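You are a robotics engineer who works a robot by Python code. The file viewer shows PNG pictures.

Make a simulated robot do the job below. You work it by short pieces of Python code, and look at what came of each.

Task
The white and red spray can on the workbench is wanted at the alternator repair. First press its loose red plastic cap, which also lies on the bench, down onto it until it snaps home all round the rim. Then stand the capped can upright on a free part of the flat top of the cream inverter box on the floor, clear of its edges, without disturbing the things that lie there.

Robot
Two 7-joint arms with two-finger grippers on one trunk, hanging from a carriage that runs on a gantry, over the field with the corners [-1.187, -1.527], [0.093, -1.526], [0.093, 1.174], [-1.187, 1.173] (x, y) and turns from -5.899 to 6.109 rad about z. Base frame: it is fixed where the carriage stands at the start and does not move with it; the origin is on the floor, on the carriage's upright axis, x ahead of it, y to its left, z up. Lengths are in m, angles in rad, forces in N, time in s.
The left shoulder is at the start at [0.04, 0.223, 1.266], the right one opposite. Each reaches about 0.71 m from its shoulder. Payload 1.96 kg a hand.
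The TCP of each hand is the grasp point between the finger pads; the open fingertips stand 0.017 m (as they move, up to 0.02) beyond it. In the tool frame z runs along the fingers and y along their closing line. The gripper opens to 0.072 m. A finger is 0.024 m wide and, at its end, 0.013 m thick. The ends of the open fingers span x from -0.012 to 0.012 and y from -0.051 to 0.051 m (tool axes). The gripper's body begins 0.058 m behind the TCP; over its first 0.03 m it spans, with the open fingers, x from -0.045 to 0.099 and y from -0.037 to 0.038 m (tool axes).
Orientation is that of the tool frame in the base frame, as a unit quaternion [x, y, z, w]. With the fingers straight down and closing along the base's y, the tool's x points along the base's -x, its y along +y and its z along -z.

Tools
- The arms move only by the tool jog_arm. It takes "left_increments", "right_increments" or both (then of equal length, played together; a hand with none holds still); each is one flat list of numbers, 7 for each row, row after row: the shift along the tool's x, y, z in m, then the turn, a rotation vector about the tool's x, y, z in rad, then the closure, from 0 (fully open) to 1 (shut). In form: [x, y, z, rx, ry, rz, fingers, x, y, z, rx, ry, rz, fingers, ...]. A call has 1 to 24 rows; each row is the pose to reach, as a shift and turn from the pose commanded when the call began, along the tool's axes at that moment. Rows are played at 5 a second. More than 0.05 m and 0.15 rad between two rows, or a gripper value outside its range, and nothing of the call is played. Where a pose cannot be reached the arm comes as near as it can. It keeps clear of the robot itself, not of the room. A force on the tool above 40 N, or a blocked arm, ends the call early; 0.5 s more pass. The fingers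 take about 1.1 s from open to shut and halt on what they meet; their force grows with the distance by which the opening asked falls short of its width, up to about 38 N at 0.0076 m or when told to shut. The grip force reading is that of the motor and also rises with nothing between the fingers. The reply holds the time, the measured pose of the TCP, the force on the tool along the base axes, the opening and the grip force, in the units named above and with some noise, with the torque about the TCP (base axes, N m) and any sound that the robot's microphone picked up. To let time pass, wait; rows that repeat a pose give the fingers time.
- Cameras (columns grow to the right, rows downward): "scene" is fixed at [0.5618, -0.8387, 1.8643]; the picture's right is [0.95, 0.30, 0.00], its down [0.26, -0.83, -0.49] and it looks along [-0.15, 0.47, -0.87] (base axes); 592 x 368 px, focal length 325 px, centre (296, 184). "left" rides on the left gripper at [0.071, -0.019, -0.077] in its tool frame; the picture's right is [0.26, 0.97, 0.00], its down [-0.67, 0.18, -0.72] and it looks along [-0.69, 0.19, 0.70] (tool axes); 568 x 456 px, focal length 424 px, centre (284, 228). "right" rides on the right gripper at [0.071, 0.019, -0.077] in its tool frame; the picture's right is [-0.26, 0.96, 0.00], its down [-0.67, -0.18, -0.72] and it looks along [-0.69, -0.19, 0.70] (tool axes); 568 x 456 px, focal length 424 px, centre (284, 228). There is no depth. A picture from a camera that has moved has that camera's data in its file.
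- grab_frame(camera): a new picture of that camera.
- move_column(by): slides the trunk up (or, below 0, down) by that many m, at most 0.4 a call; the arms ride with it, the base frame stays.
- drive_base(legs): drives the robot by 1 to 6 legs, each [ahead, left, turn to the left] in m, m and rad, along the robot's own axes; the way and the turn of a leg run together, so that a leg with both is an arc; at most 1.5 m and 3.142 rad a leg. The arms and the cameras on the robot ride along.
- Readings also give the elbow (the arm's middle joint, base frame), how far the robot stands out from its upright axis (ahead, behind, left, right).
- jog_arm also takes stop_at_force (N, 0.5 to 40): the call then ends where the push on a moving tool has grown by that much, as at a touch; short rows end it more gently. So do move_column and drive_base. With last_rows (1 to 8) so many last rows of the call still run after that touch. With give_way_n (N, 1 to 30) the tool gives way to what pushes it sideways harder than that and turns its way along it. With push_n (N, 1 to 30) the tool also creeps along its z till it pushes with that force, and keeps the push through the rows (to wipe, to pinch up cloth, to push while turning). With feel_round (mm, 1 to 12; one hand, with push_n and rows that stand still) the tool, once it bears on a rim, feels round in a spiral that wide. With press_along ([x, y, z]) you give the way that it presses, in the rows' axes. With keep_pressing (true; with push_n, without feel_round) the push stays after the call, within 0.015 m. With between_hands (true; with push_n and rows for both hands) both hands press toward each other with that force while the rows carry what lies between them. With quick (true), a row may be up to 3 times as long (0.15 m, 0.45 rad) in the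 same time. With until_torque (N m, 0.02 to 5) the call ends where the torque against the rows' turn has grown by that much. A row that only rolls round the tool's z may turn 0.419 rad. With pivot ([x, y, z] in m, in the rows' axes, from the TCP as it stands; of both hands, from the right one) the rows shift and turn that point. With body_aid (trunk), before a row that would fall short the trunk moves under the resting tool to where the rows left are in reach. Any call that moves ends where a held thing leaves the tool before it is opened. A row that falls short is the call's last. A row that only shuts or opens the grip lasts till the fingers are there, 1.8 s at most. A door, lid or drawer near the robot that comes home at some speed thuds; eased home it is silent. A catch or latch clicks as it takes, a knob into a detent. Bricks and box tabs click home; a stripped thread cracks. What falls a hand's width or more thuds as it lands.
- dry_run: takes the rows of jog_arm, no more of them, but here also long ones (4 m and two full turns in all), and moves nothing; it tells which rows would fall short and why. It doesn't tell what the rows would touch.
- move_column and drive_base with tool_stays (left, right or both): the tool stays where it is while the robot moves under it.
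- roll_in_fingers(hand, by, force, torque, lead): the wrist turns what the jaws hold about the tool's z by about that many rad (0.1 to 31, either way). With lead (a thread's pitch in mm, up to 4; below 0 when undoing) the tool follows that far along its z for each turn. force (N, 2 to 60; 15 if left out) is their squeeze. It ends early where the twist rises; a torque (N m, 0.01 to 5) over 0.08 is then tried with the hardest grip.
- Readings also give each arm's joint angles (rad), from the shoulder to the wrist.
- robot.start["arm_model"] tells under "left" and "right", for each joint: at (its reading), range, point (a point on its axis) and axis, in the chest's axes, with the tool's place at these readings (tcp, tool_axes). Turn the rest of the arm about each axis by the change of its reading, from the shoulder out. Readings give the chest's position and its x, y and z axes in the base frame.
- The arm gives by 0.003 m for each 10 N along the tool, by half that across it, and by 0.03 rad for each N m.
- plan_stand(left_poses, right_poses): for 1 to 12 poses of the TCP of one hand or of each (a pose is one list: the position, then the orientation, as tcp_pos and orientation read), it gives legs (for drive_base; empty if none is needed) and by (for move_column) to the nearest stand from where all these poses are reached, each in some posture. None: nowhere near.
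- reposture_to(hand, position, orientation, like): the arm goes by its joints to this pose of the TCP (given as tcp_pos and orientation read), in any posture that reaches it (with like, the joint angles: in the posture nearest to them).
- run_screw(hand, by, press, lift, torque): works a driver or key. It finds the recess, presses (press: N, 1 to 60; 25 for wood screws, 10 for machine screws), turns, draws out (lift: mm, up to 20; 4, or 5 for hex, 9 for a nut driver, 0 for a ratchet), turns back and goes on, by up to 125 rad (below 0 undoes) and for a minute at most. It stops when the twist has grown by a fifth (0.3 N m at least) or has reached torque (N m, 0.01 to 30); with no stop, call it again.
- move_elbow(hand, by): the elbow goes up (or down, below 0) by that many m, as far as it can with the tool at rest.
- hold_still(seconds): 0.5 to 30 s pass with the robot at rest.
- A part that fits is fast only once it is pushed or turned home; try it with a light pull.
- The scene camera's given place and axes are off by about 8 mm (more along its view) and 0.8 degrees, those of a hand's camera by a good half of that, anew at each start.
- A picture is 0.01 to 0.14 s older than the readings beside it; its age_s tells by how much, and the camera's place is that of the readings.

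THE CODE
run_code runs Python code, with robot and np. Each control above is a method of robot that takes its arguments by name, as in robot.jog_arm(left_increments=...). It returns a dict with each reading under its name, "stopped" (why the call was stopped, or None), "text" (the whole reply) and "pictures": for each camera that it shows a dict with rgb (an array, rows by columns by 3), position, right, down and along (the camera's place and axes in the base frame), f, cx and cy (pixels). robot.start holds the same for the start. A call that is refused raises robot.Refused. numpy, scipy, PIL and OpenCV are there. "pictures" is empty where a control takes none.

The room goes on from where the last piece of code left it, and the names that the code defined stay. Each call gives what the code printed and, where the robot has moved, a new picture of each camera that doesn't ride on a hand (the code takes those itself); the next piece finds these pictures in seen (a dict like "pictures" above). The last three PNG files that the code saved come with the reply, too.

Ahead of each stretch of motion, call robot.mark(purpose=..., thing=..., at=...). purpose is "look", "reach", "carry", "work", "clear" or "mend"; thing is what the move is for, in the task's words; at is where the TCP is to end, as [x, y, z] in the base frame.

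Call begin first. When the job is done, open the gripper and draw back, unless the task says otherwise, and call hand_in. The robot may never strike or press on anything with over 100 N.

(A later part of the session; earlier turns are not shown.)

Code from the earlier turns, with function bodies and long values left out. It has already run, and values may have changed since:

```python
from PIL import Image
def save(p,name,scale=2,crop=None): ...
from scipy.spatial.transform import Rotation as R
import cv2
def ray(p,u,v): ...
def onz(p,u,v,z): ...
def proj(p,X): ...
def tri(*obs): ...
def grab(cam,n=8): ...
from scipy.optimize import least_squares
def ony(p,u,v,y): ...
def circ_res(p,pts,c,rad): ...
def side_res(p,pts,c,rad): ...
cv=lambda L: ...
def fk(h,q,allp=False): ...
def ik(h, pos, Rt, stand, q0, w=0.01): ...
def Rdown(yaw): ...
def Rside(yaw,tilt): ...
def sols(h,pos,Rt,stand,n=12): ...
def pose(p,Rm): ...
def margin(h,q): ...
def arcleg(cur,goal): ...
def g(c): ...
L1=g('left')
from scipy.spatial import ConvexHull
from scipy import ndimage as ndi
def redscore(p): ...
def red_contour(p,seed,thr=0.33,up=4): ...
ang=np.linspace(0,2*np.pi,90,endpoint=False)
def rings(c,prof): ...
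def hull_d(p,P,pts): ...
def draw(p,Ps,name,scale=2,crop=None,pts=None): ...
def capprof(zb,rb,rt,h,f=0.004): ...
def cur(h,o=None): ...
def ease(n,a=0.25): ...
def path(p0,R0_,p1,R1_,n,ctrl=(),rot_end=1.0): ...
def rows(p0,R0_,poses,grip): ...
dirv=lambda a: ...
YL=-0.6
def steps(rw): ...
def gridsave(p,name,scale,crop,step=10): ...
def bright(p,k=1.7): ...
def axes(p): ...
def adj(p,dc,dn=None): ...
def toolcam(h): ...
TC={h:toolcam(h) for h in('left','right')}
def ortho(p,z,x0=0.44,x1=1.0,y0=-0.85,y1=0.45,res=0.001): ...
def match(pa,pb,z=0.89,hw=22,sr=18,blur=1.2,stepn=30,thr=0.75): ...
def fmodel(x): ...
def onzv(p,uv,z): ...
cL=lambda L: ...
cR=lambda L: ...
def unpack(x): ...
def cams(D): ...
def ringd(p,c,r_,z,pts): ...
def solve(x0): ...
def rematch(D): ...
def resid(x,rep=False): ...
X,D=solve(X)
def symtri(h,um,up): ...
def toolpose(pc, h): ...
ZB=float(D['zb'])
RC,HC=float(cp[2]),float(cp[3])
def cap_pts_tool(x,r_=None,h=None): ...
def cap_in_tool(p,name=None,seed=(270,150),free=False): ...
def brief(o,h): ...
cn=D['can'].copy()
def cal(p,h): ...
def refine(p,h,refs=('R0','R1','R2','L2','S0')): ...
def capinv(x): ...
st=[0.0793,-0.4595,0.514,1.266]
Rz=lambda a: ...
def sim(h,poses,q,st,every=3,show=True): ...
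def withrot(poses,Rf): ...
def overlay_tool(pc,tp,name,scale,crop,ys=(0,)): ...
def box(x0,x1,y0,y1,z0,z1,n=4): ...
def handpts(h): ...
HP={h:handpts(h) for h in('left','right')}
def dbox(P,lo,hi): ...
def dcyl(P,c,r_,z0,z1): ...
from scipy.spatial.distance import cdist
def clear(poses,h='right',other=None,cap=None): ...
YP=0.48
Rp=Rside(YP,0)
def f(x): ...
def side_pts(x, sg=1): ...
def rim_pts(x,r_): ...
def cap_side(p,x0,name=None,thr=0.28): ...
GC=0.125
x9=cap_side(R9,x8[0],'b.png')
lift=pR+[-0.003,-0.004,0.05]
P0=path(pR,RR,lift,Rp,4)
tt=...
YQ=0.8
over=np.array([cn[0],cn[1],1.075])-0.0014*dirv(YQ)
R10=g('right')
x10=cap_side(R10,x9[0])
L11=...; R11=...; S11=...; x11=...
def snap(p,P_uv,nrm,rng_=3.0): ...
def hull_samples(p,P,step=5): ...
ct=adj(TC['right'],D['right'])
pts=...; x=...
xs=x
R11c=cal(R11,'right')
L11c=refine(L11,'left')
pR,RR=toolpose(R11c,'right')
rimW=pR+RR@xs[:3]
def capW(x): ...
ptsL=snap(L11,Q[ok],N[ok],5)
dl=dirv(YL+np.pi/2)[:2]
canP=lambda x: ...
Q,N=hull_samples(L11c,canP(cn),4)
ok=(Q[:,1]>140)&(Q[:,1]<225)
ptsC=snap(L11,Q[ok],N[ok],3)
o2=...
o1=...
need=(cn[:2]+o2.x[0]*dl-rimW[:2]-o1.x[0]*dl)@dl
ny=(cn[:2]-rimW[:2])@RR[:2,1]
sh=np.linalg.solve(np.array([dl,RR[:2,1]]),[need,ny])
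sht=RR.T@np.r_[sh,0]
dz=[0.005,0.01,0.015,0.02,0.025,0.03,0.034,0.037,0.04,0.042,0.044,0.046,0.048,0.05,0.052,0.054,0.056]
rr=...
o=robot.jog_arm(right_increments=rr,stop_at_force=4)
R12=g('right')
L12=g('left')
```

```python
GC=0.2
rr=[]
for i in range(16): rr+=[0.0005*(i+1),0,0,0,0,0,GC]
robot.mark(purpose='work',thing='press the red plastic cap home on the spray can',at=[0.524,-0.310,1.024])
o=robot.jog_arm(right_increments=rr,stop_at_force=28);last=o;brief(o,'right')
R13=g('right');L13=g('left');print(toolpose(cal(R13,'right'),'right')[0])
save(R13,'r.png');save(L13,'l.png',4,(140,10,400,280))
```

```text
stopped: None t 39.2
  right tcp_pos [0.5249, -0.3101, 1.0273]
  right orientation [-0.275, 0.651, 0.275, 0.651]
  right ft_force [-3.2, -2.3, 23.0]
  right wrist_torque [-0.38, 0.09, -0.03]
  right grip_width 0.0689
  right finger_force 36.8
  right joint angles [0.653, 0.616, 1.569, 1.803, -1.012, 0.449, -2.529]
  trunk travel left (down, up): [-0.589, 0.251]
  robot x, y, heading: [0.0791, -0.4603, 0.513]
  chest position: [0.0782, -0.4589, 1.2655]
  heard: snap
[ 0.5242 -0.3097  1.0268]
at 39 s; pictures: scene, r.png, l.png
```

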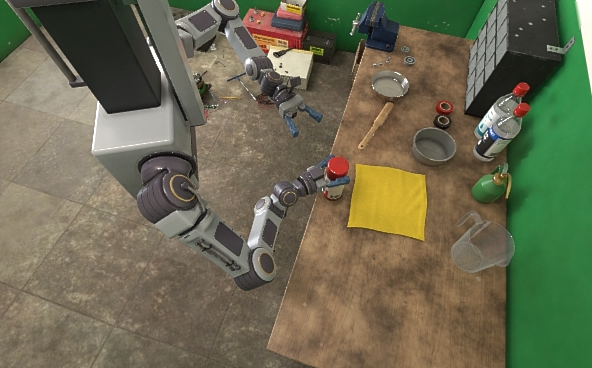

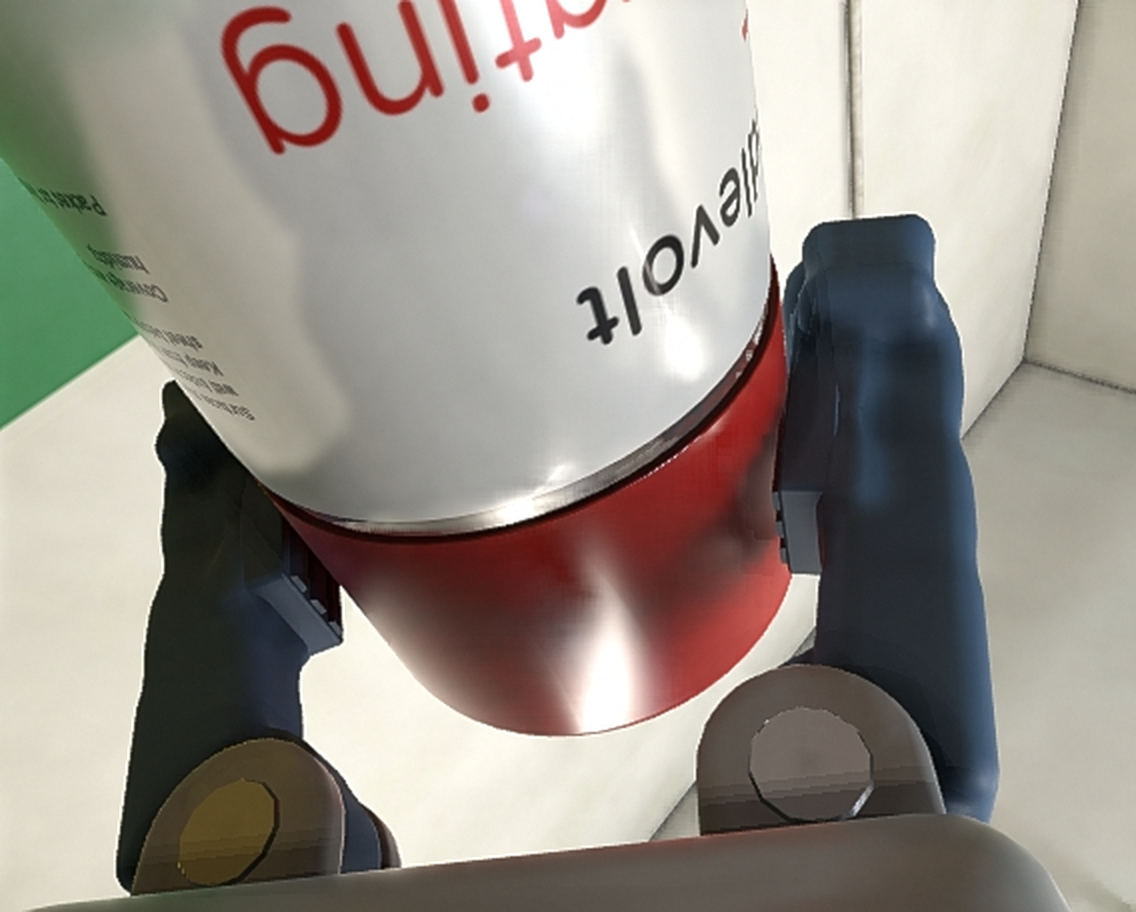

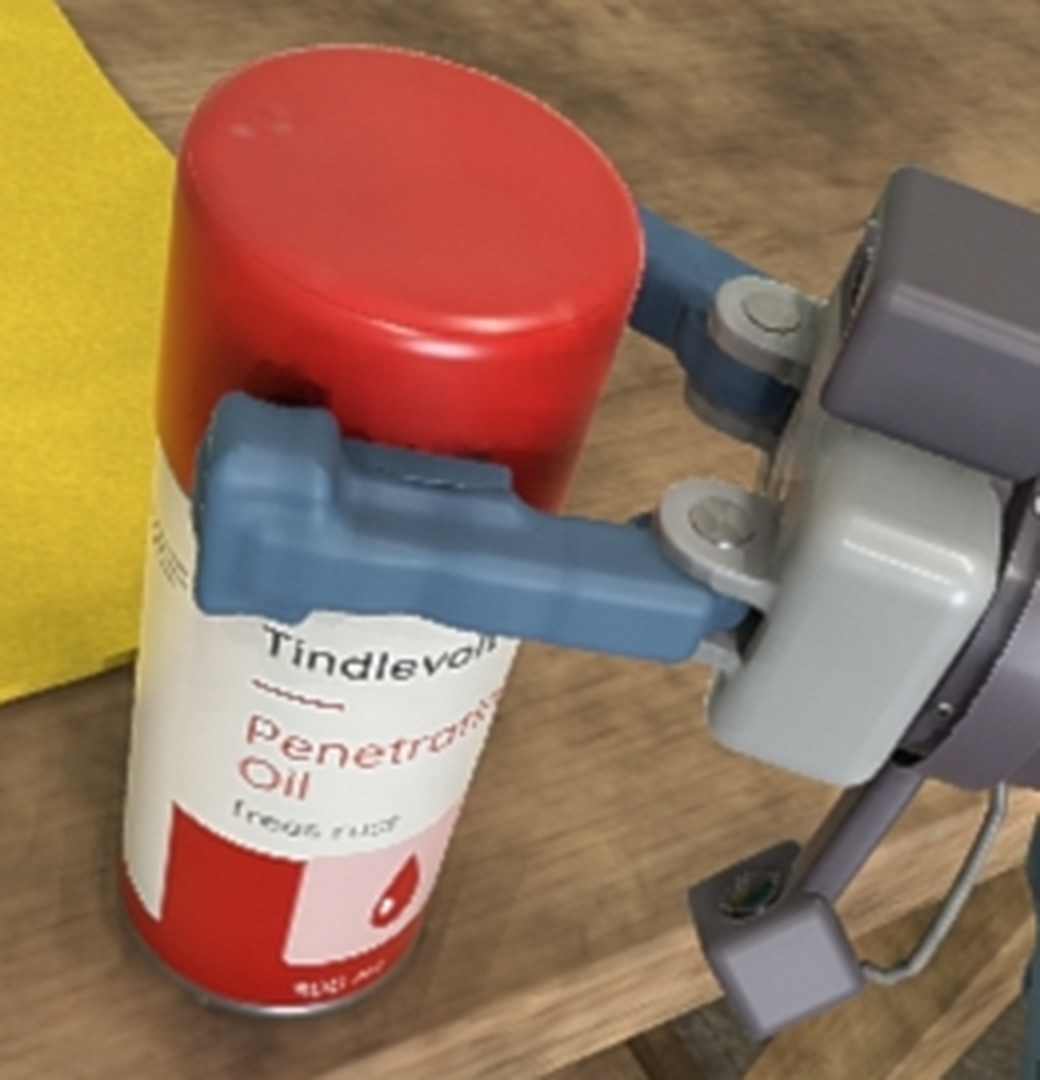

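```python
pR,RR=toolpose(cal(R13,'right'),'right')
dr=RR.T@(np.array([-0.38,0.09,0])*0.03*1.5)
rr=[]
for k in(0.35,0.7,1,1,1): rr+=[0.002*k,0,0]+[float(v) for v in dr*k]+[GC]
o=robot.jog_arm(right_increments=rr);last=o;brief(o,'right')
R14=g('right')
if o['stopped'] is None:
    rr=[]
    for k in(0.25,0.5,0.75,1,1,1): rr+=[-0.0145*k,0,0]+[float(v) for v in -dr*min(1,k*1.4)]+[GC]
    robot.mark(purpose='work',thing='light pull to check that the cap is fast',at=[0.524,-0.310,1.031])
    o=robot.jog_arm(right_increments=rr);last=o;brief(o,'right')
R15=g('right');L15=g('left');print(toolpose(cal(R15,'right'),'right')[0])
save(R15,'r.png');save(L15,'l.png',4,(140,10,400,280))
```

```text
stopped: None t 40.4
  right tcp_pos [0.5251, -0.3099, 1.0273]
  right orientation [-0.276, 0.652, 0.275, 0.651]
  right ft_force [-4.9, -4.6, 27.9]
  right wrist_torque [-0.21, 0.09, 0.08]
  right grip_width 0.0689
  right finger_force 37.2
  right joint angles [0.654, 0.614, 1.567, 1.803, -1.011, 0.452, -2.529]
  trunk travel left (down, up): [-0.589, 0.251]
  robot x, y, heading: [0.0791, -0.4603, 0.513]
  chest position: [0.0782, -0.4591, 1.2654]
stopped: None t 41.6
  right tcp_pos [0.5235, -0.3097, 1.032]
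  right orientation [-0.273, 0.652, 0.276, 0.651]
  right ft_force [-0.5, -0.7, -3.2]
  right wrist_torque [0.0, 0.02, 0.0]
  right grip_width 0.0689
  right finger_force 36.7
  right joint angles [0.665, 0.618, 1.566, 1.819, -1.012, 0.464, -2.531]
  trunk travel left (down, up): [-0.589, 0.251]
  robot x, y, heading: [0.0792, -0.4603, 0.513]
  chest position: [0.0786, -0.4598, 1.2655]
[ 0.524  -0.309   1.0316]
at 42 s; pictures: scene, r.png, l.png
```

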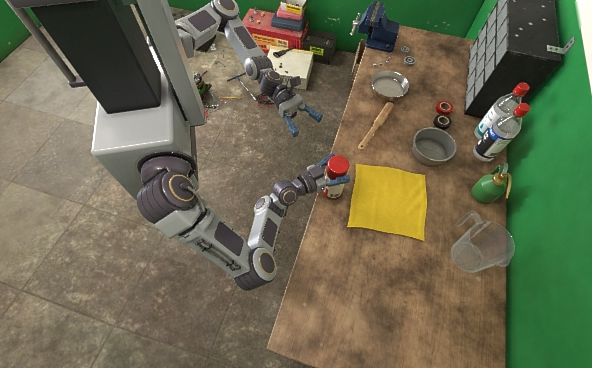

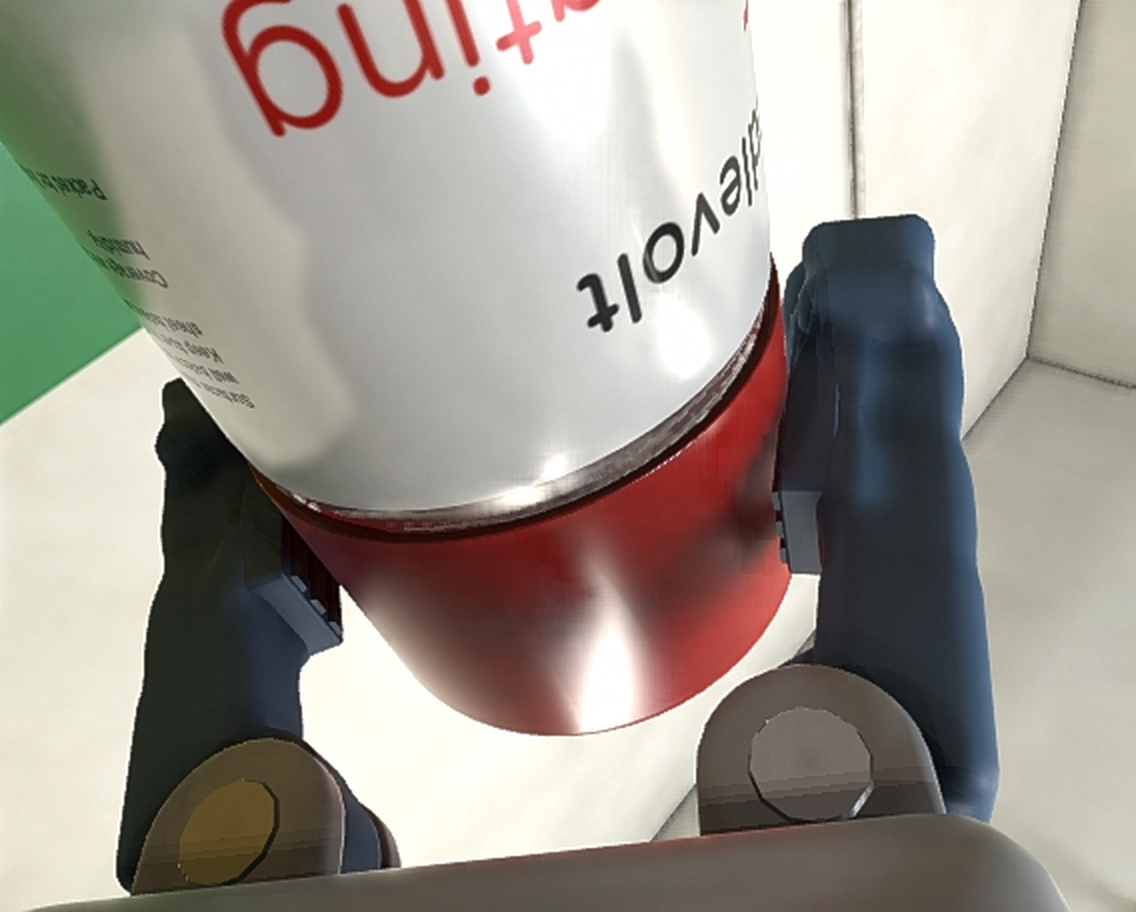

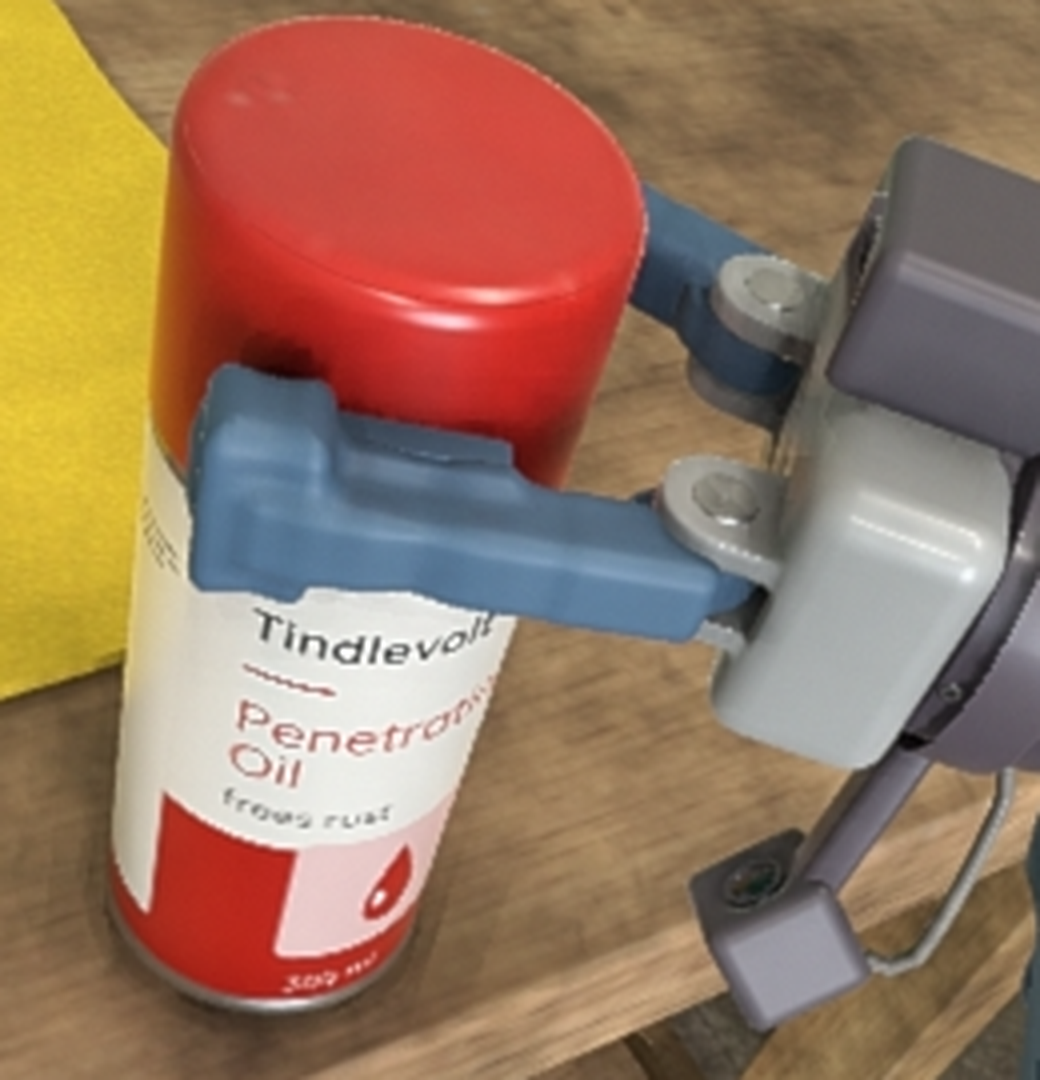

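```python
def can_tool(x,L=0.09):
    Q=np.vstack([np.c_[np.full(len(ang),t_),x[5]*np.cos(ang),x[5]*np.sin(ang)] for t_ in(0,L)])
    return R.from_rotvec([0,x[3],x[4]]).apply(Q)+x[:3]
def fit_can_tool(p,x0,name):
    c=adj(TC['right'],D['right']);c['rgb']=p['rgb'];x=np.array(x0,float)
    for rg_ in(6,3,2):
        Q,N=hull_samples(c,can_tool(x),5)
        pts=snap(p,Q,N,rg_)
        x=least_squares(lambda x:np.r_[hull_d(c,can_tool(x),pts),(x[5]-0.032)/1e-5,(x[2]-0.001)/0.0005],x,loss='cauchy',f_scale=0.5,x_scale=0.003).x
    draw(c,[can_tool(x)],name,3,(0,0,420,320),pts)
    return x
print(fit_can_tool(R13,[0.0205,-0.0005,0.001,0,0,0.032],'a.png'))
print(fit_can_tool(R15,[0.0225,-0.0005,0.001,0,0,0.032],'b.png'))
print(toolpose(cal(R13,'right'),'right')[1],toolpose(cal(R15,'right'),'right')[1])
Image.fromarray(np.vstack([np.array(Image.fromarray(np.asarray(p['rgb'])).crop((100,120,410,290)).resize((1240,680),Image.LANCZOS)) for p in(R14,R15)])).save('c.png')
```

```text
[ 0.0198 -0.0005  0.0016  0.0236  0.0222  0.032 ]
[ 0.0226 -0.      0.0019  0.0061  0.0123  0.032 ]
[[ 0.0007 -0.7176  0.6965]
 [-0.0005  0.6965  0.7176]
 [-1.     -0.0009  0.0001]] [[-0.0024 -0.7171  0.697 ]
 [ 0.0025  0.697   0.7171]
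 [-1.      0.0034  0.0001]]
at 42 s; pictures: a.png, b.png, c.png
```

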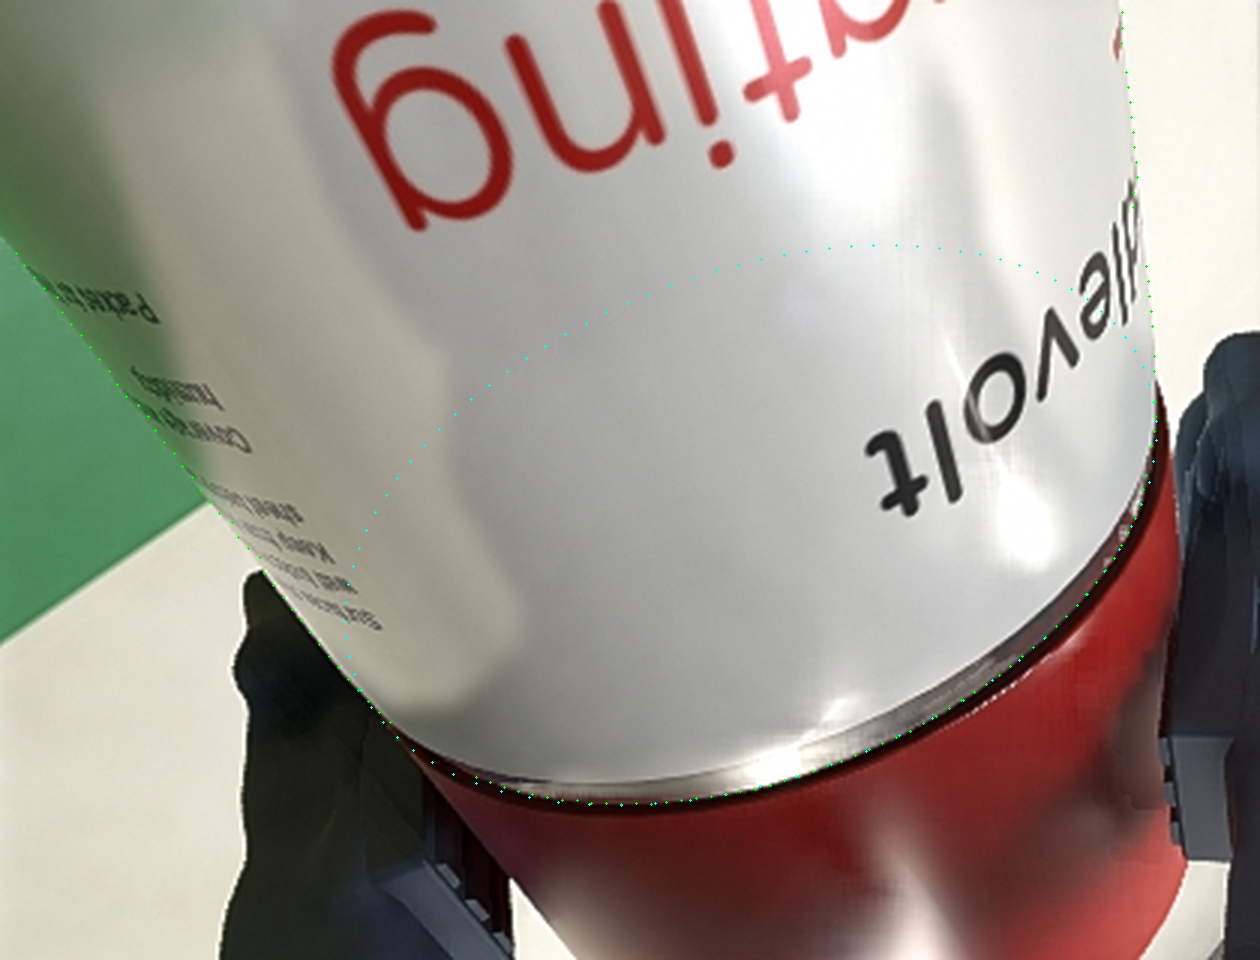

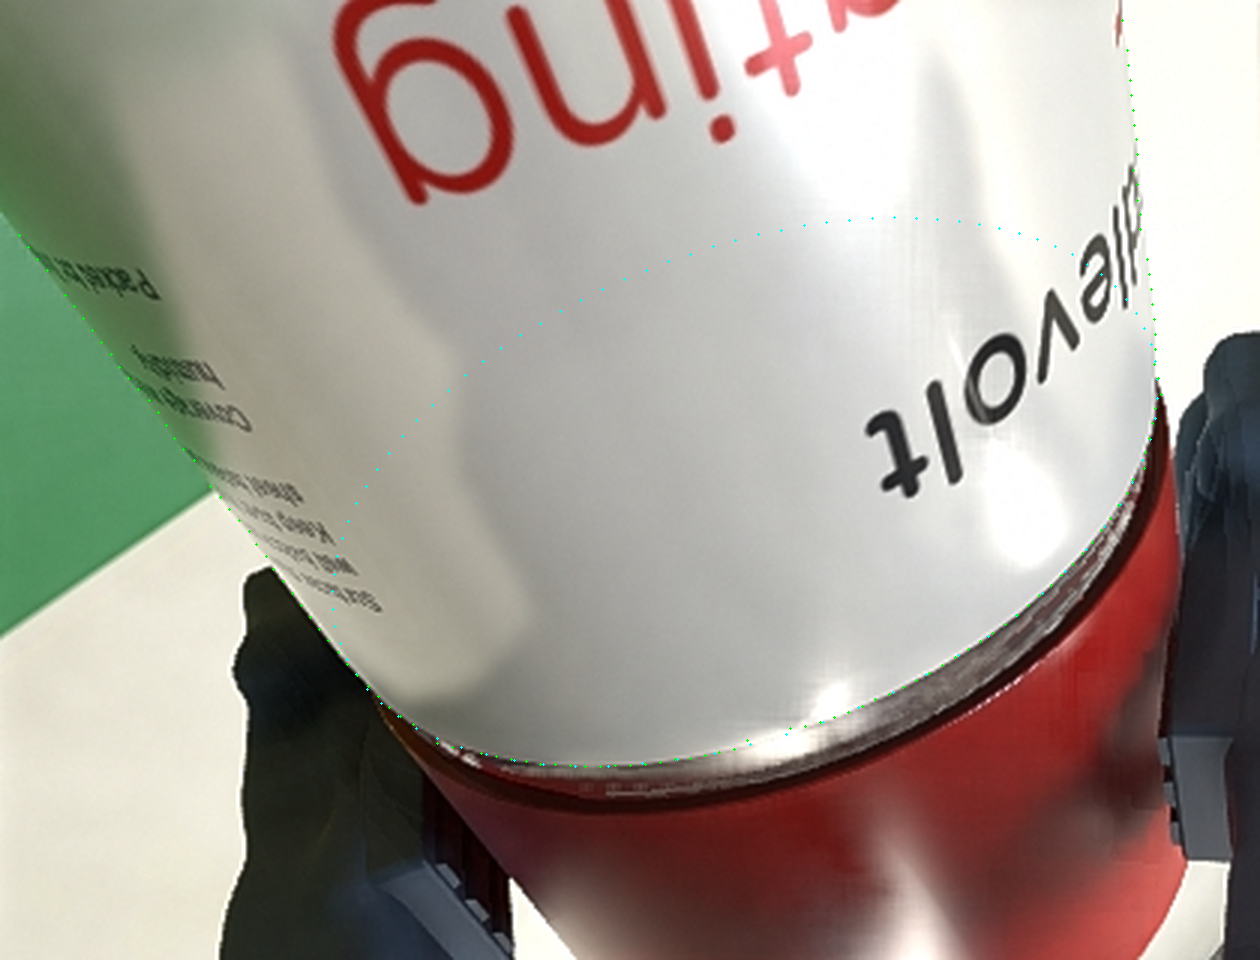

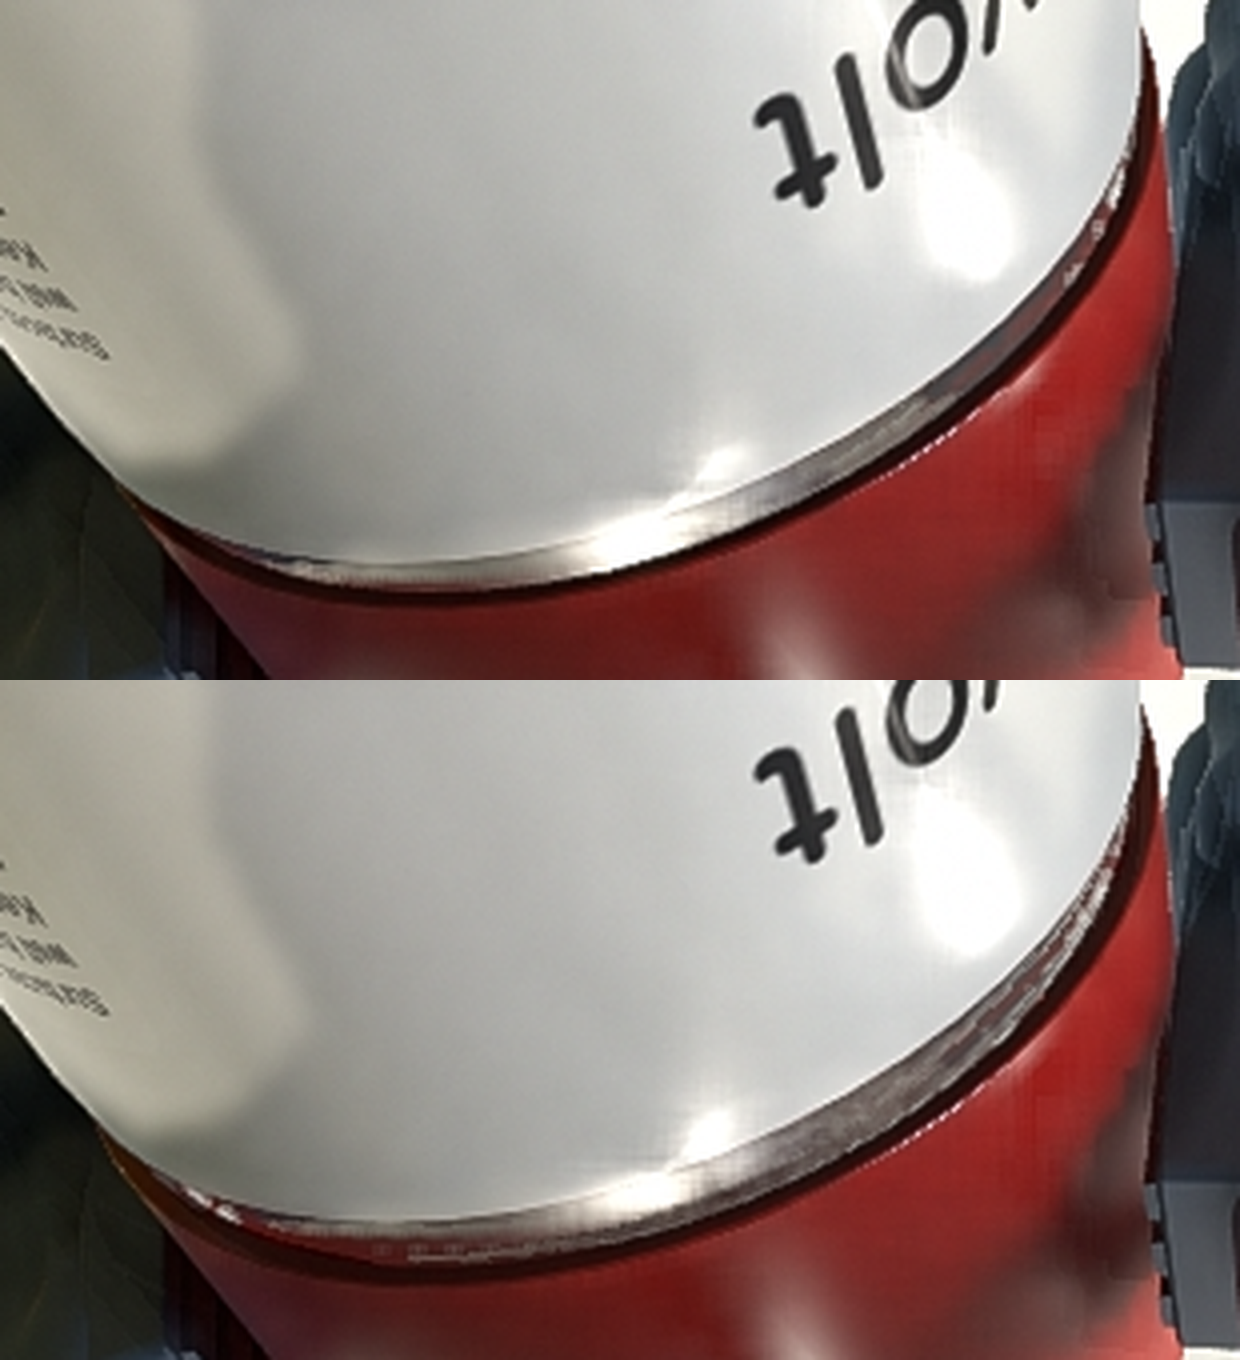

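```python
rr=[]
for d_ in(0.002,0.0045,0.007,0.0095,0.0115,0.0115,0.009,0.0055): rr+=[d_,0,0,0,0,0,GC]
robot.mark(purpose='work',thing='press the red plastic cap home on the spray can',at=[0.524,-0.310,1.027])
o=robot.jog_arm(right_increments=rr);last=o;brief(o,'right')
R16=g('right');L16=g('left');pR,RR=toolpose(cal(R16,'right'),'right');print(pR)
save(R16,'r.png')
# plan: right lets go and draws back, left comes down to the can
Rb=Rz(st[2]);toW=lambda v:Rb@np.array([v[0],v[1],0])+[st[0],st[1],v[2]]
park=toW([0.33,-0.21,1.07]);print(park)
PR=[(pR,RR)]*2+path(pR,RR,park,Rside(0.8,0)@Rz(np.pi),11,ctrl=[pR-0.09*dirv(0.8),pR-0.12*dirv(0.8)+[0,0,0.01]]);PR+=[PR[-1]]*4
L16c=refine(L16,'left');pL,RL=toolpose(L16c,'left')
ZG=ZB+0.092
preL=np.array([cn[0],cn[1],ZG+0.012])-0.07*dirv(YL)
PL=[(pL,RL)]*6+path(pL,RL,preL,Rside(YL,0),11,ctrl=[preL-0.055*dirv(YL)+[0,0,0.03]])
for i,((a,Ra),(b,Rb_)) in enumerate(zip(PR,PL)):
    A=HP['right']@Ra.T+a;B=HP['left']@Rb_.T+b
    print(i,a.round(3),b.round(3),'hands %.3f'%cdist(A,B).min(),'can R %.3f L %.3f'%(dcyl(A,cn,0.032,ZB,1.054),dcyl(B,cn,0.032,ZB,1.054)))
qR=np.array(last['right_joint angles']);qL=np.array(last['left_joint angles'])
sim('right',PR,qR,st,6);sim('left',PL,qL,st,6)
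rr=rows(pR,RR,PR,0);lr=rows(pL,RL,PL,0);print(steps(rr),steps(lr))
print(robot.dry_run(left_increments=lr,right_increments=rr)['text'])
```

```text
stopped: None t 43.6
  right tcp_pos [0.5258, -0.3097, 1.0289]
  right orientation [-0.273, 0.652, 0.278, 0.651]
  right ft_force [-1.5, 0.5, 3.2]
  right wrist_torque [-0.08, 0.07, -0.01]
  right grip_width 0.0689
  right finger_force 36.7
  right joint angles [0.665, 0.613, 1.555, 1.805, -1.019, 0.459, -2.524]
  trunk travel left (down, up): [-0.589, 0.251]
  robot x, y, heading: [0.0792, -0.4603, 0.513]
  chest position: [0.0788, -0.4597, 1.2652]
[ 0.5232 -0.309   1.0279]
[ 0.4699 -0.4801  1.07  ]
refine 96 [-0.0007 -0.0005  0.0008 -0.0008 -0.0001 -0.0001]
0 [ 0.523 -0.309  1.028] [ 0.4   -0.236  1.111] hands 0.091 can R 0.002 L 0.110
1 [ 0.523 -0.309  1.028] [ 0.4   -0.236  1.111] hands 0.091 can R 0.002 L 0.110
2 [ 0.519 -0.314  1.028] [ 0.4   -0.236  1.111] hands 0.091 can R 0.003 L 0.110
3 [ 0.508 -0.324  1.028] [ 0.4   -0.236  1.111] hands 0.091 can R 0.007 L 0.110
4 [ 0.493 -0.34   1.029] [ 0.4   -0.236  1.111] hands 0.092 can R 0.016 L 0.110
5 [ 0.479 -0.358  1.031] [ 0.4   -0.236  1.111] hands 0.087 can R 0.032 L 0.110
6 [ 0.466 -0.377  1.034] [ 0.402 -0.236  1.107] hands 0.082 can R 0.049 L 0.107
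7 [ 0.458 -0.398  1.04 ] [ 0.404 -0.236  1.096] hands 0.084 can R 0.065 L 0.102
8 [ 0.456 -0.42   1.047] [ 0.409 -0.238  1.08 ] hands 0.094 can R 0.079 L 0.094
9 [ 0.459 -0.441  1.055] [ 0.414 -0.239  1.063] hands 0.110 can R 0.092 L 0.088
10 [ 0.464 -0.461  1.063] [ 0.42  -0.242  1.048] hands 0.127 can R 0.104 L 0.081
11 [ 0.468 -0.474  1.068] [ 0.428 -0.245  1.032] hands 0.137 can R 0.112 L 0.074
12 [ 0.47 -0.48  1.07] [ 0.436 -0.25   1.018] hands 0.140 can R 0.116 L 0.065
13 [ 0.47 -0.48  1.07] [ 0.446 -0.255  1.005] hands 0.137 can R 0.116 L 0.056
14 [ 0.47 -0.48  1.07] [ 0.456 -0.262  0.993] hands 0.134 can R 0.116 L 0.045
15 [ 0.47 -0.48  1.07] [ 0.464 -0.267  0.987] hands 0.131 can R 0.116 L 0.038
16 [ 0.47 -0.48  1.07] [ 0.468 -0.269  0.985] hands 0.130 can R 0.116 L 0.034
    5 [ 0.479 -0.358  1.031] [ 0.54  0.73  1.48  2.05 -1.21  0.38 -2.73] [ 0.39 -0.71  1.08] 0.0 0.0
    11 [ 0.468 -0.474  1.068] [ 0.45  1.21  1.37  2.42 -1.27  0.16 -2.7 ] [ 0.38 -0.81  1.16] 0.0 0.0
    16 [ 0.47 -0.48  1.07] [ 0.45  1.24  1.37  2.42 -1.26  0.15 -2.68] [ 0.38 -0.82  1.16] 0.0 0.0
    5 [ 0.4   -0.236  1.111] [ 1.41  0.97  1.19  2.14 -0.25  0.06  1.23] [0.05 0.01 1.23] 0.0 0.0
    11 [ 0.428 -0.245  1.032] [ 1.15  0.75  1.17  1.8  -0.5  -0.09  1.11] [ 0.09 -0.02  1.17] 0.0 0.0
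    16 [ 0.468 -0.269  0.985] [ 0.98  0.49  1.23  1.43 -0.6  -0.22  1.13] [ 0.13 -0.06  1.12] 0.0 0.0
[0.023  0.0005 0.0005] [0.0173 0.0173 0.0173]
every row is in reach
at 44 s; pictures: scene, r.png
```

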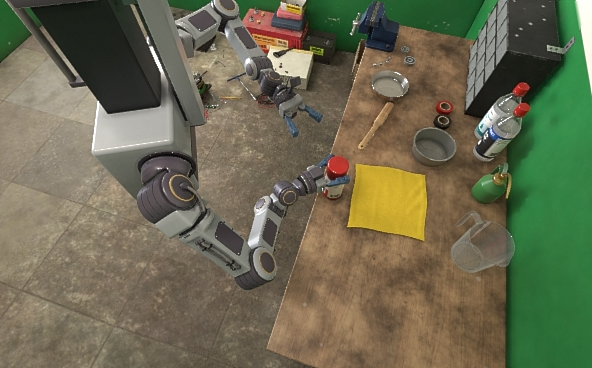

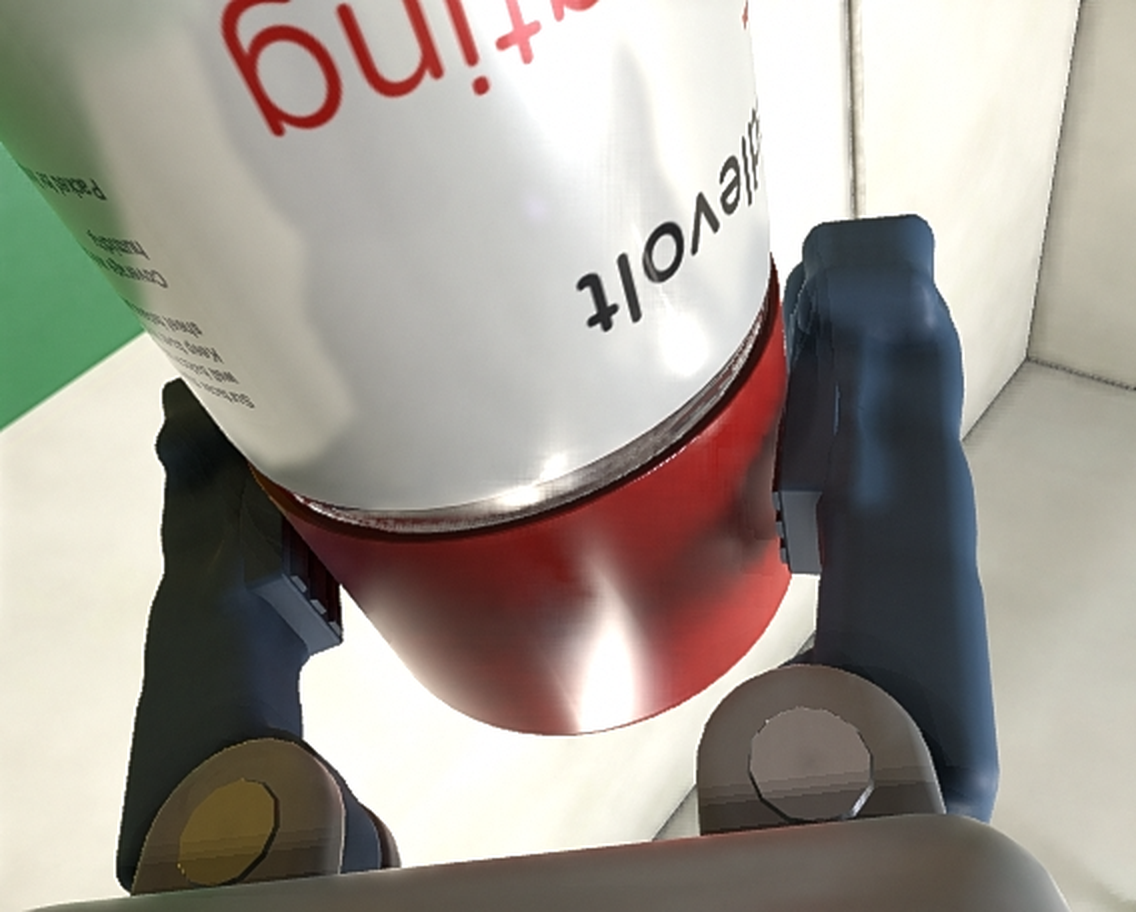

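```python
rr_=[]
for d_ in(0.002,0.004,0.006,0.008,0.0095,0.0095,0.0095): rr_+=[d_,0,0,0,0,0,GC]
o=robot.jog_arm(right_increments=rr_);last=o;brief(o,'right')
R17=g('right');print(toolpose(cal(R17,'right'),'right')[0])
if o['stopped'] is None:
    rr_=[]
    for d_ in(0.003,0.007,0.0102): rr_+=[-d_,0,0,0,0,0,GC]
    o=robot.jog_arm(right_increments=rr_);last=o;brief(o,'right')
R18=g('right');print(toolpose(cal(R18,'right'),'right')[0])
Image.fromarray(np.vstack([np.array(Image.fromarray(np.asarray(p['rgb'])).crop((100,170,410,285)).resize((1240,460),Image.LANCZOS)) for p in(R16,R17,R18)])).save('c.png')
def shift_txt(a,b):
    A=np.asarray(a['rgb'],np.float32).mean(2);B=np.asarray(b['rgb'],np.float32).mean(2)
    c=cv2.matchTemplate(B[115:195,268:350],A[135:175,283:335],cv2.TM_CCOEFF_NORMED);k=np.unravel_index(c.argmax(),c.shape)
    sub=lambda m,z0,p_:0.5*(m-p_)/(m-2*z0+p_)
    return round(float(k[1]-15+sub(c[k[0],k[1]-1],c[k],c[k[0],k[1]+1])),2),round(float(k[0]-20+sub(c[k[0]-1,k[1]],c[k],c[k[0]+1,k[1]])),2)
for nm,p in dict(R13=R13,R14=R14,R15=R15,R16=R16,R17=R17,R18=R18).items(): print(nm,shift_txt(R12,p))
```

```text
stopped: None t 45.1
  right tcp_pos [0.5258, -0.3092, 1.0288]
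  right orientation [-0.274, 0.652, 0.276, 0.651]
  right ft_force [-8.3, -2.2, 34.9]
  right wrist_torque [-0.68, 0.24, -0.12]
  right grip_width 0.0689
  right finger_force 36.8
  right joint angles [0.665, 0.609, 1.55, 1.801, -1.025, 0.459, -2.525]
  trunk travel left (down, up): [-0.589, 0.251]
  robot x, y, heading: [0.0791, -0.4603, 0.513]
  chest position: [0.0801, -0.4592, 1.2665]
[ 0.5232 -0.3085  1.0278]
stopped: None t 46.0
  right tcp_pos [0.5257, -0.3096, 1.0289]
  right orientation [-0.274, 0.651, 0.277, 0.651]
  right ft_force [-0.6, 0.8, 1.9]
  right wrist_torque [-0.03, 0.01, -0.03]
  right grip_width 0.0689
  right finger_force 36.5
  right joint angles [0.67, 0.613, 1.546, 1.803, -1.025, 0.459, -2.52]
  trunk travel left (down, up): [-0.589, 0.251]
  robot x, y, heading: [0.0792, -0.4603, 0.513]
  chest position: [0.0784, -0.4583, 1.2651]
[ 0.5232 -0.3089  1.0279]
R13 (0.85, 0.83)
R14 (0.88, 0.67)
R15 (0.94, -5.6)
R16 (0.8, -5.78)
R17 (0.6, -5.29)
R18 (0.2, -5.79)
at 46 s; pictures: scene, c.png
```

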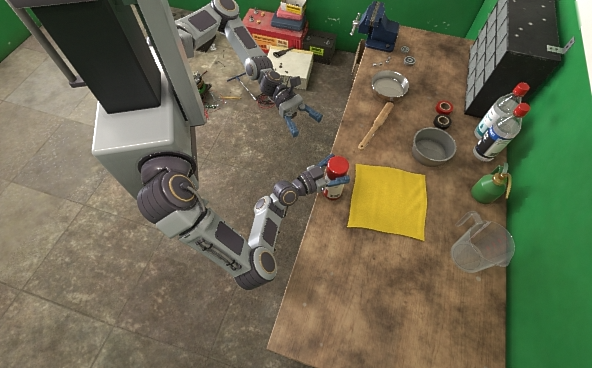

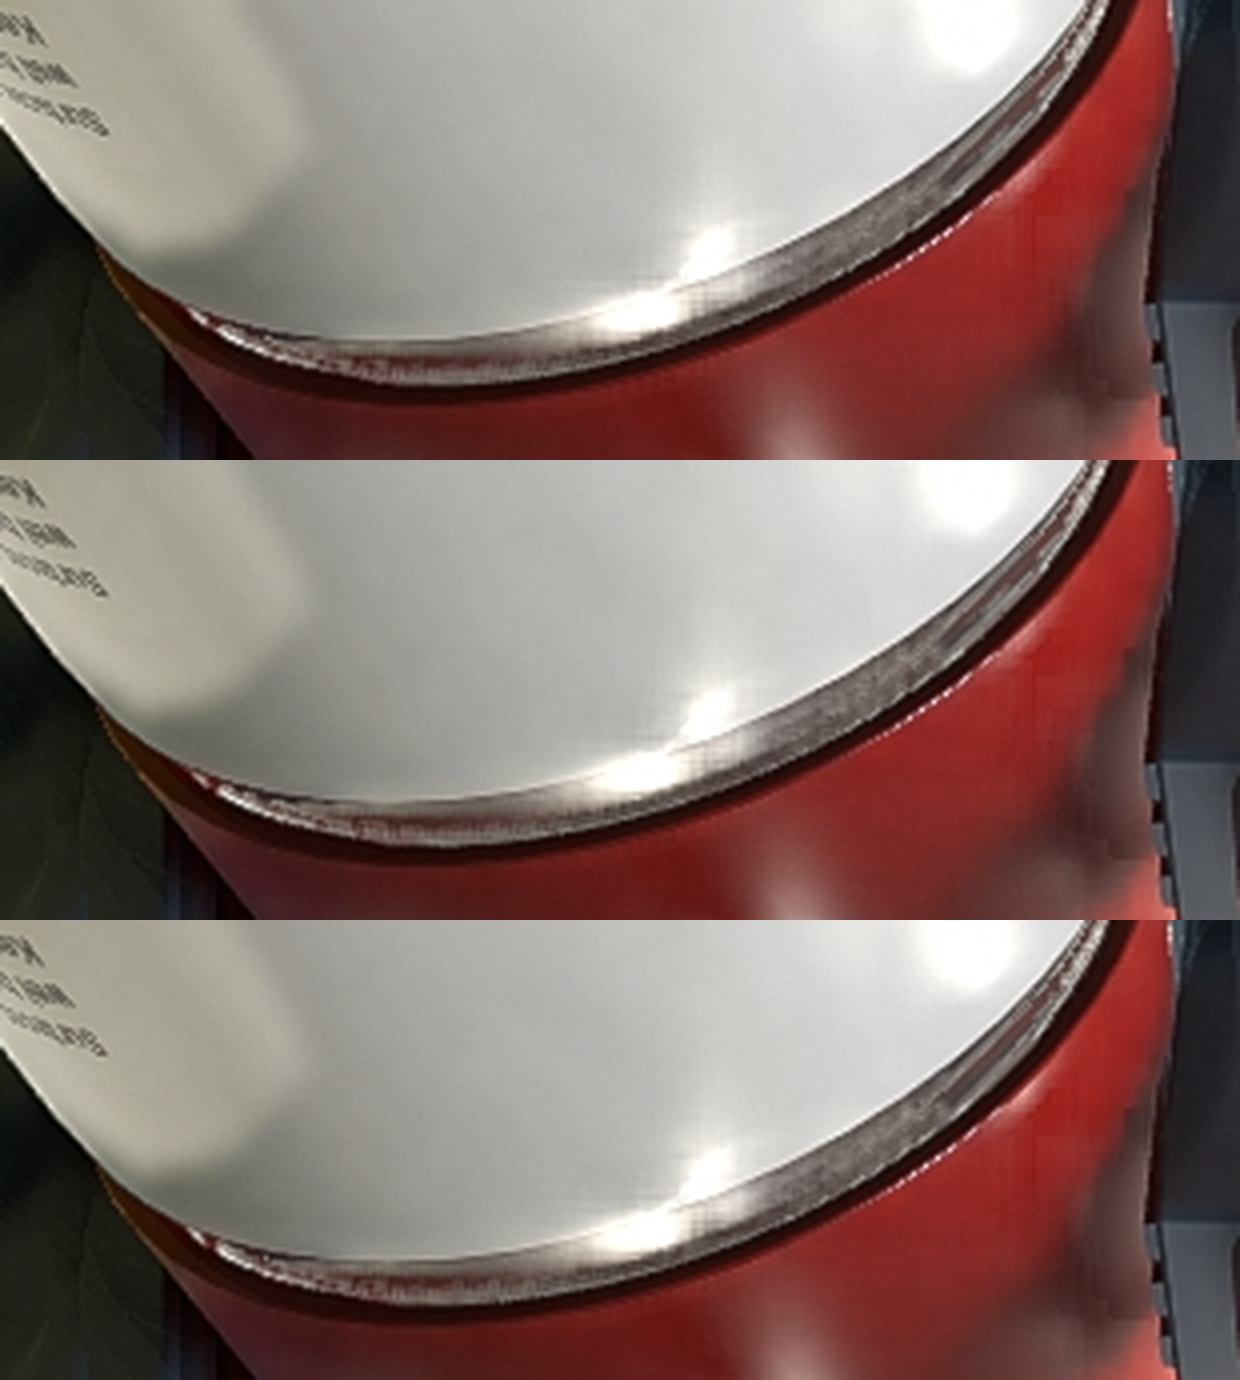

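```python
ctool=adj(TC['right'],D['right'])
def cyl_hit(uv,c0,r_=0.032):
    out=[]
    for u,v in uv:
        o_,d_=ray(ctool,u,v);w=o_[1:]-c0;a=d_[1:]@d_[1:];b=2*w@d_[1:];c_=w@w-r_*r_;disc=b*b-4*a*c_
        out.append(o_+d_*(-b-np.sqrt(max(disc,0)))/(2*a))
    return np.array(out)
G=lambda p:cv2.cvtColor(np.asarray(p['rgb']).astype(np.uint8),cv2.COLOR_RGB2GRAY)
mask=np.zeros((456,568),np.uint8)
for b_ in((105,12,180,80),(185,12,275,62),(283,95,365,175),(38,118,128,212),(15,92,55,110)): mask[b_[1]:b_[3],b_[0]:b_[2]]=255
mask[(np.arange(456)[:,None]-80)>1.28*np.arange(568)[None,:]-6]=0
p0=cv2.goodFeaturesToTrack(G(R12),150,0.03,4,mask=mask)
c0=np.array([-0.0004,0.001]);P3=cyl_hit(p0[:,0]+0.5,c0);piv=np.array([0.019,c0[0],c0[1]])
# cap edges
def capedges(p,x):
    Q,N=hull_samples(ctool,side_pts(x),3);ok=(Q[:,1]>300)&(Q[:,0]>180)&(Q[:,0]<345)
    a=snap(p,Q[ok],N[ok],3)
    Q,N=hull_samples(ctool,rim_pts(x,0.0318),3);ok=(Q[:,1]>215)&(Q[:,0]>150)&(Q[:,0]<370)
    return a
for nm,p in dict(R13=R13,R14=R14,R15=R15,R16=R16,R17=R17,R18=R18).items():
    p1,stt,err=cv2.calcOpticalFlowPyrLK(G(R12),G(p),p0,None,winSize=(13,13),maxLevel=2)
    ok=stt[:,0]==1
    f=lambda x:(proj(ctool,R.from_rotvec(x[3:]).apply(P3[ok]-piv)+piv+x[:3])-(p1[ok,0]+0.5)).ravel()
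    o_=least_squares(f,np.zeros(6),loss='cauchy',f_scale=0.2,x_scale=0.002)
    e=capedges(p,xs);dd=hull_d(ctool,side_pts(xs),e)
    print(nm,'can shift mm',(o_.x[:3]*1000).round(2),'rot mrad',(o_.x[3:]*1000).round(1),'res',np.median(np.abs(o_.fun)).round(2),'cap edge px',[round(float(np.median(dd[(e[:,0]>a)&(e[:,0]<b)])),2) for a,b in((180,220),(250,300),(310,345))])
Image.fromarray(np.hstack([np.array(Image.fromarray(np.asarray(bright(p,1.3)['rgb'])).crop((270,190,340,275)).resize((700,850),Image.BICUBIC)) for p in(R14,R18)])).save('c.png')
```

```text
R13 can shift mm [-0.08  0.06 -0.03] rot mrad [-0.6  0.6  2.9] res 0.08 cap edge px [-0.0, -0.4, -0.3]
R14 can shift mm [-0.06  0.08 -0.02] rot mrad [-1.3 -0.2  3.5] res 0.02 cap edge px [-0.15, -0.45, -0.3]
R15 can shift mm [0.54 0.26 0.62] rot mrad [-1.2 -2.1  3.9] res 0.04 cap edge px [-0.2, -0.5, -0.4]
R16 can shift mm [0.58 0.26 0.65] rot mrad [-1.4 -1.2  3.2] res 0.04 cap edge px [-0.3, -0.7, -0.6]
R17 can shift mm [0.61 0.26 0.65] rot mrad [-2.2  1.2  2.2] res 0.03 cap edge px [-0.5, -0.9, -0.8]
R18 can shift mm [0.61 0.24 0.66] rot mrad [-2.4 -0.1  1.2] res 0.03 cap edge px [-0.5, -0.9, -0.95]
at 46 s; pictures: c.png
```

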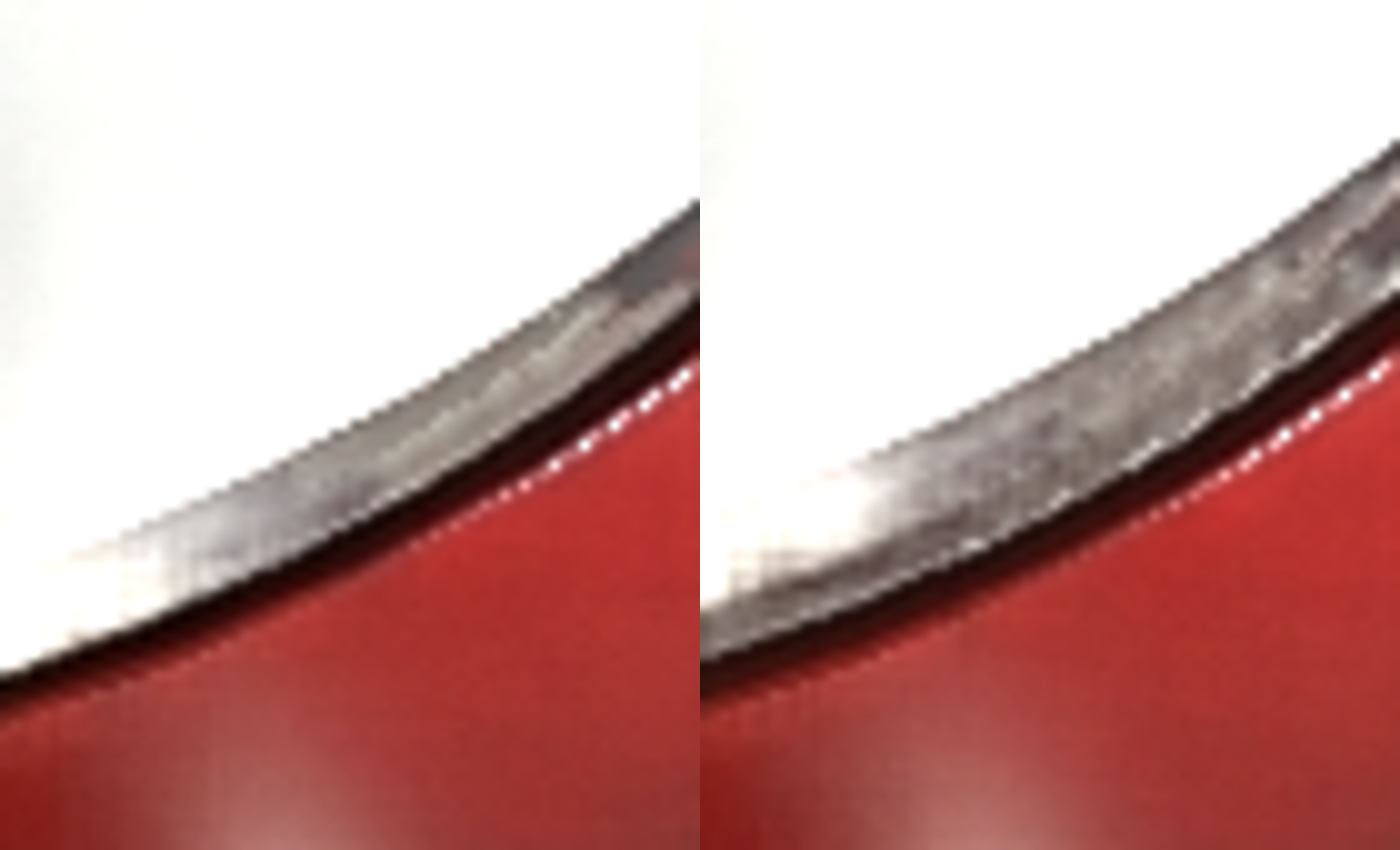

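```python
S18=g('scene');Sc=cal(S18,'scene')
im=gridsave(S18,'',7,(150,0,380,135));Image.fromarray(im).save('a.png')
im=gridsave(S18,'',16,(255,35,325,100),5);Image.fromarray(im).save('b.png')
fr_floor=onz(Sc,240+66.2,25+65,0.008);print('front right foot',fr_floor)
o_,d_=ray(Sc,240+66.8,25+53.5);t=((fr_floor[:2]-o_[:2])@d_[:2])/(d_[:2]@d_[:2]);print('top',o_+t*d_)
save(L1,'c.png',3,(380,0,568,400))
```

```text
front right foot [0.0733 0.9793 0.008 ]
top [0.0736 0.9794 0.1243]
at 46 s; pictures: a.png, b.png, c.png
```

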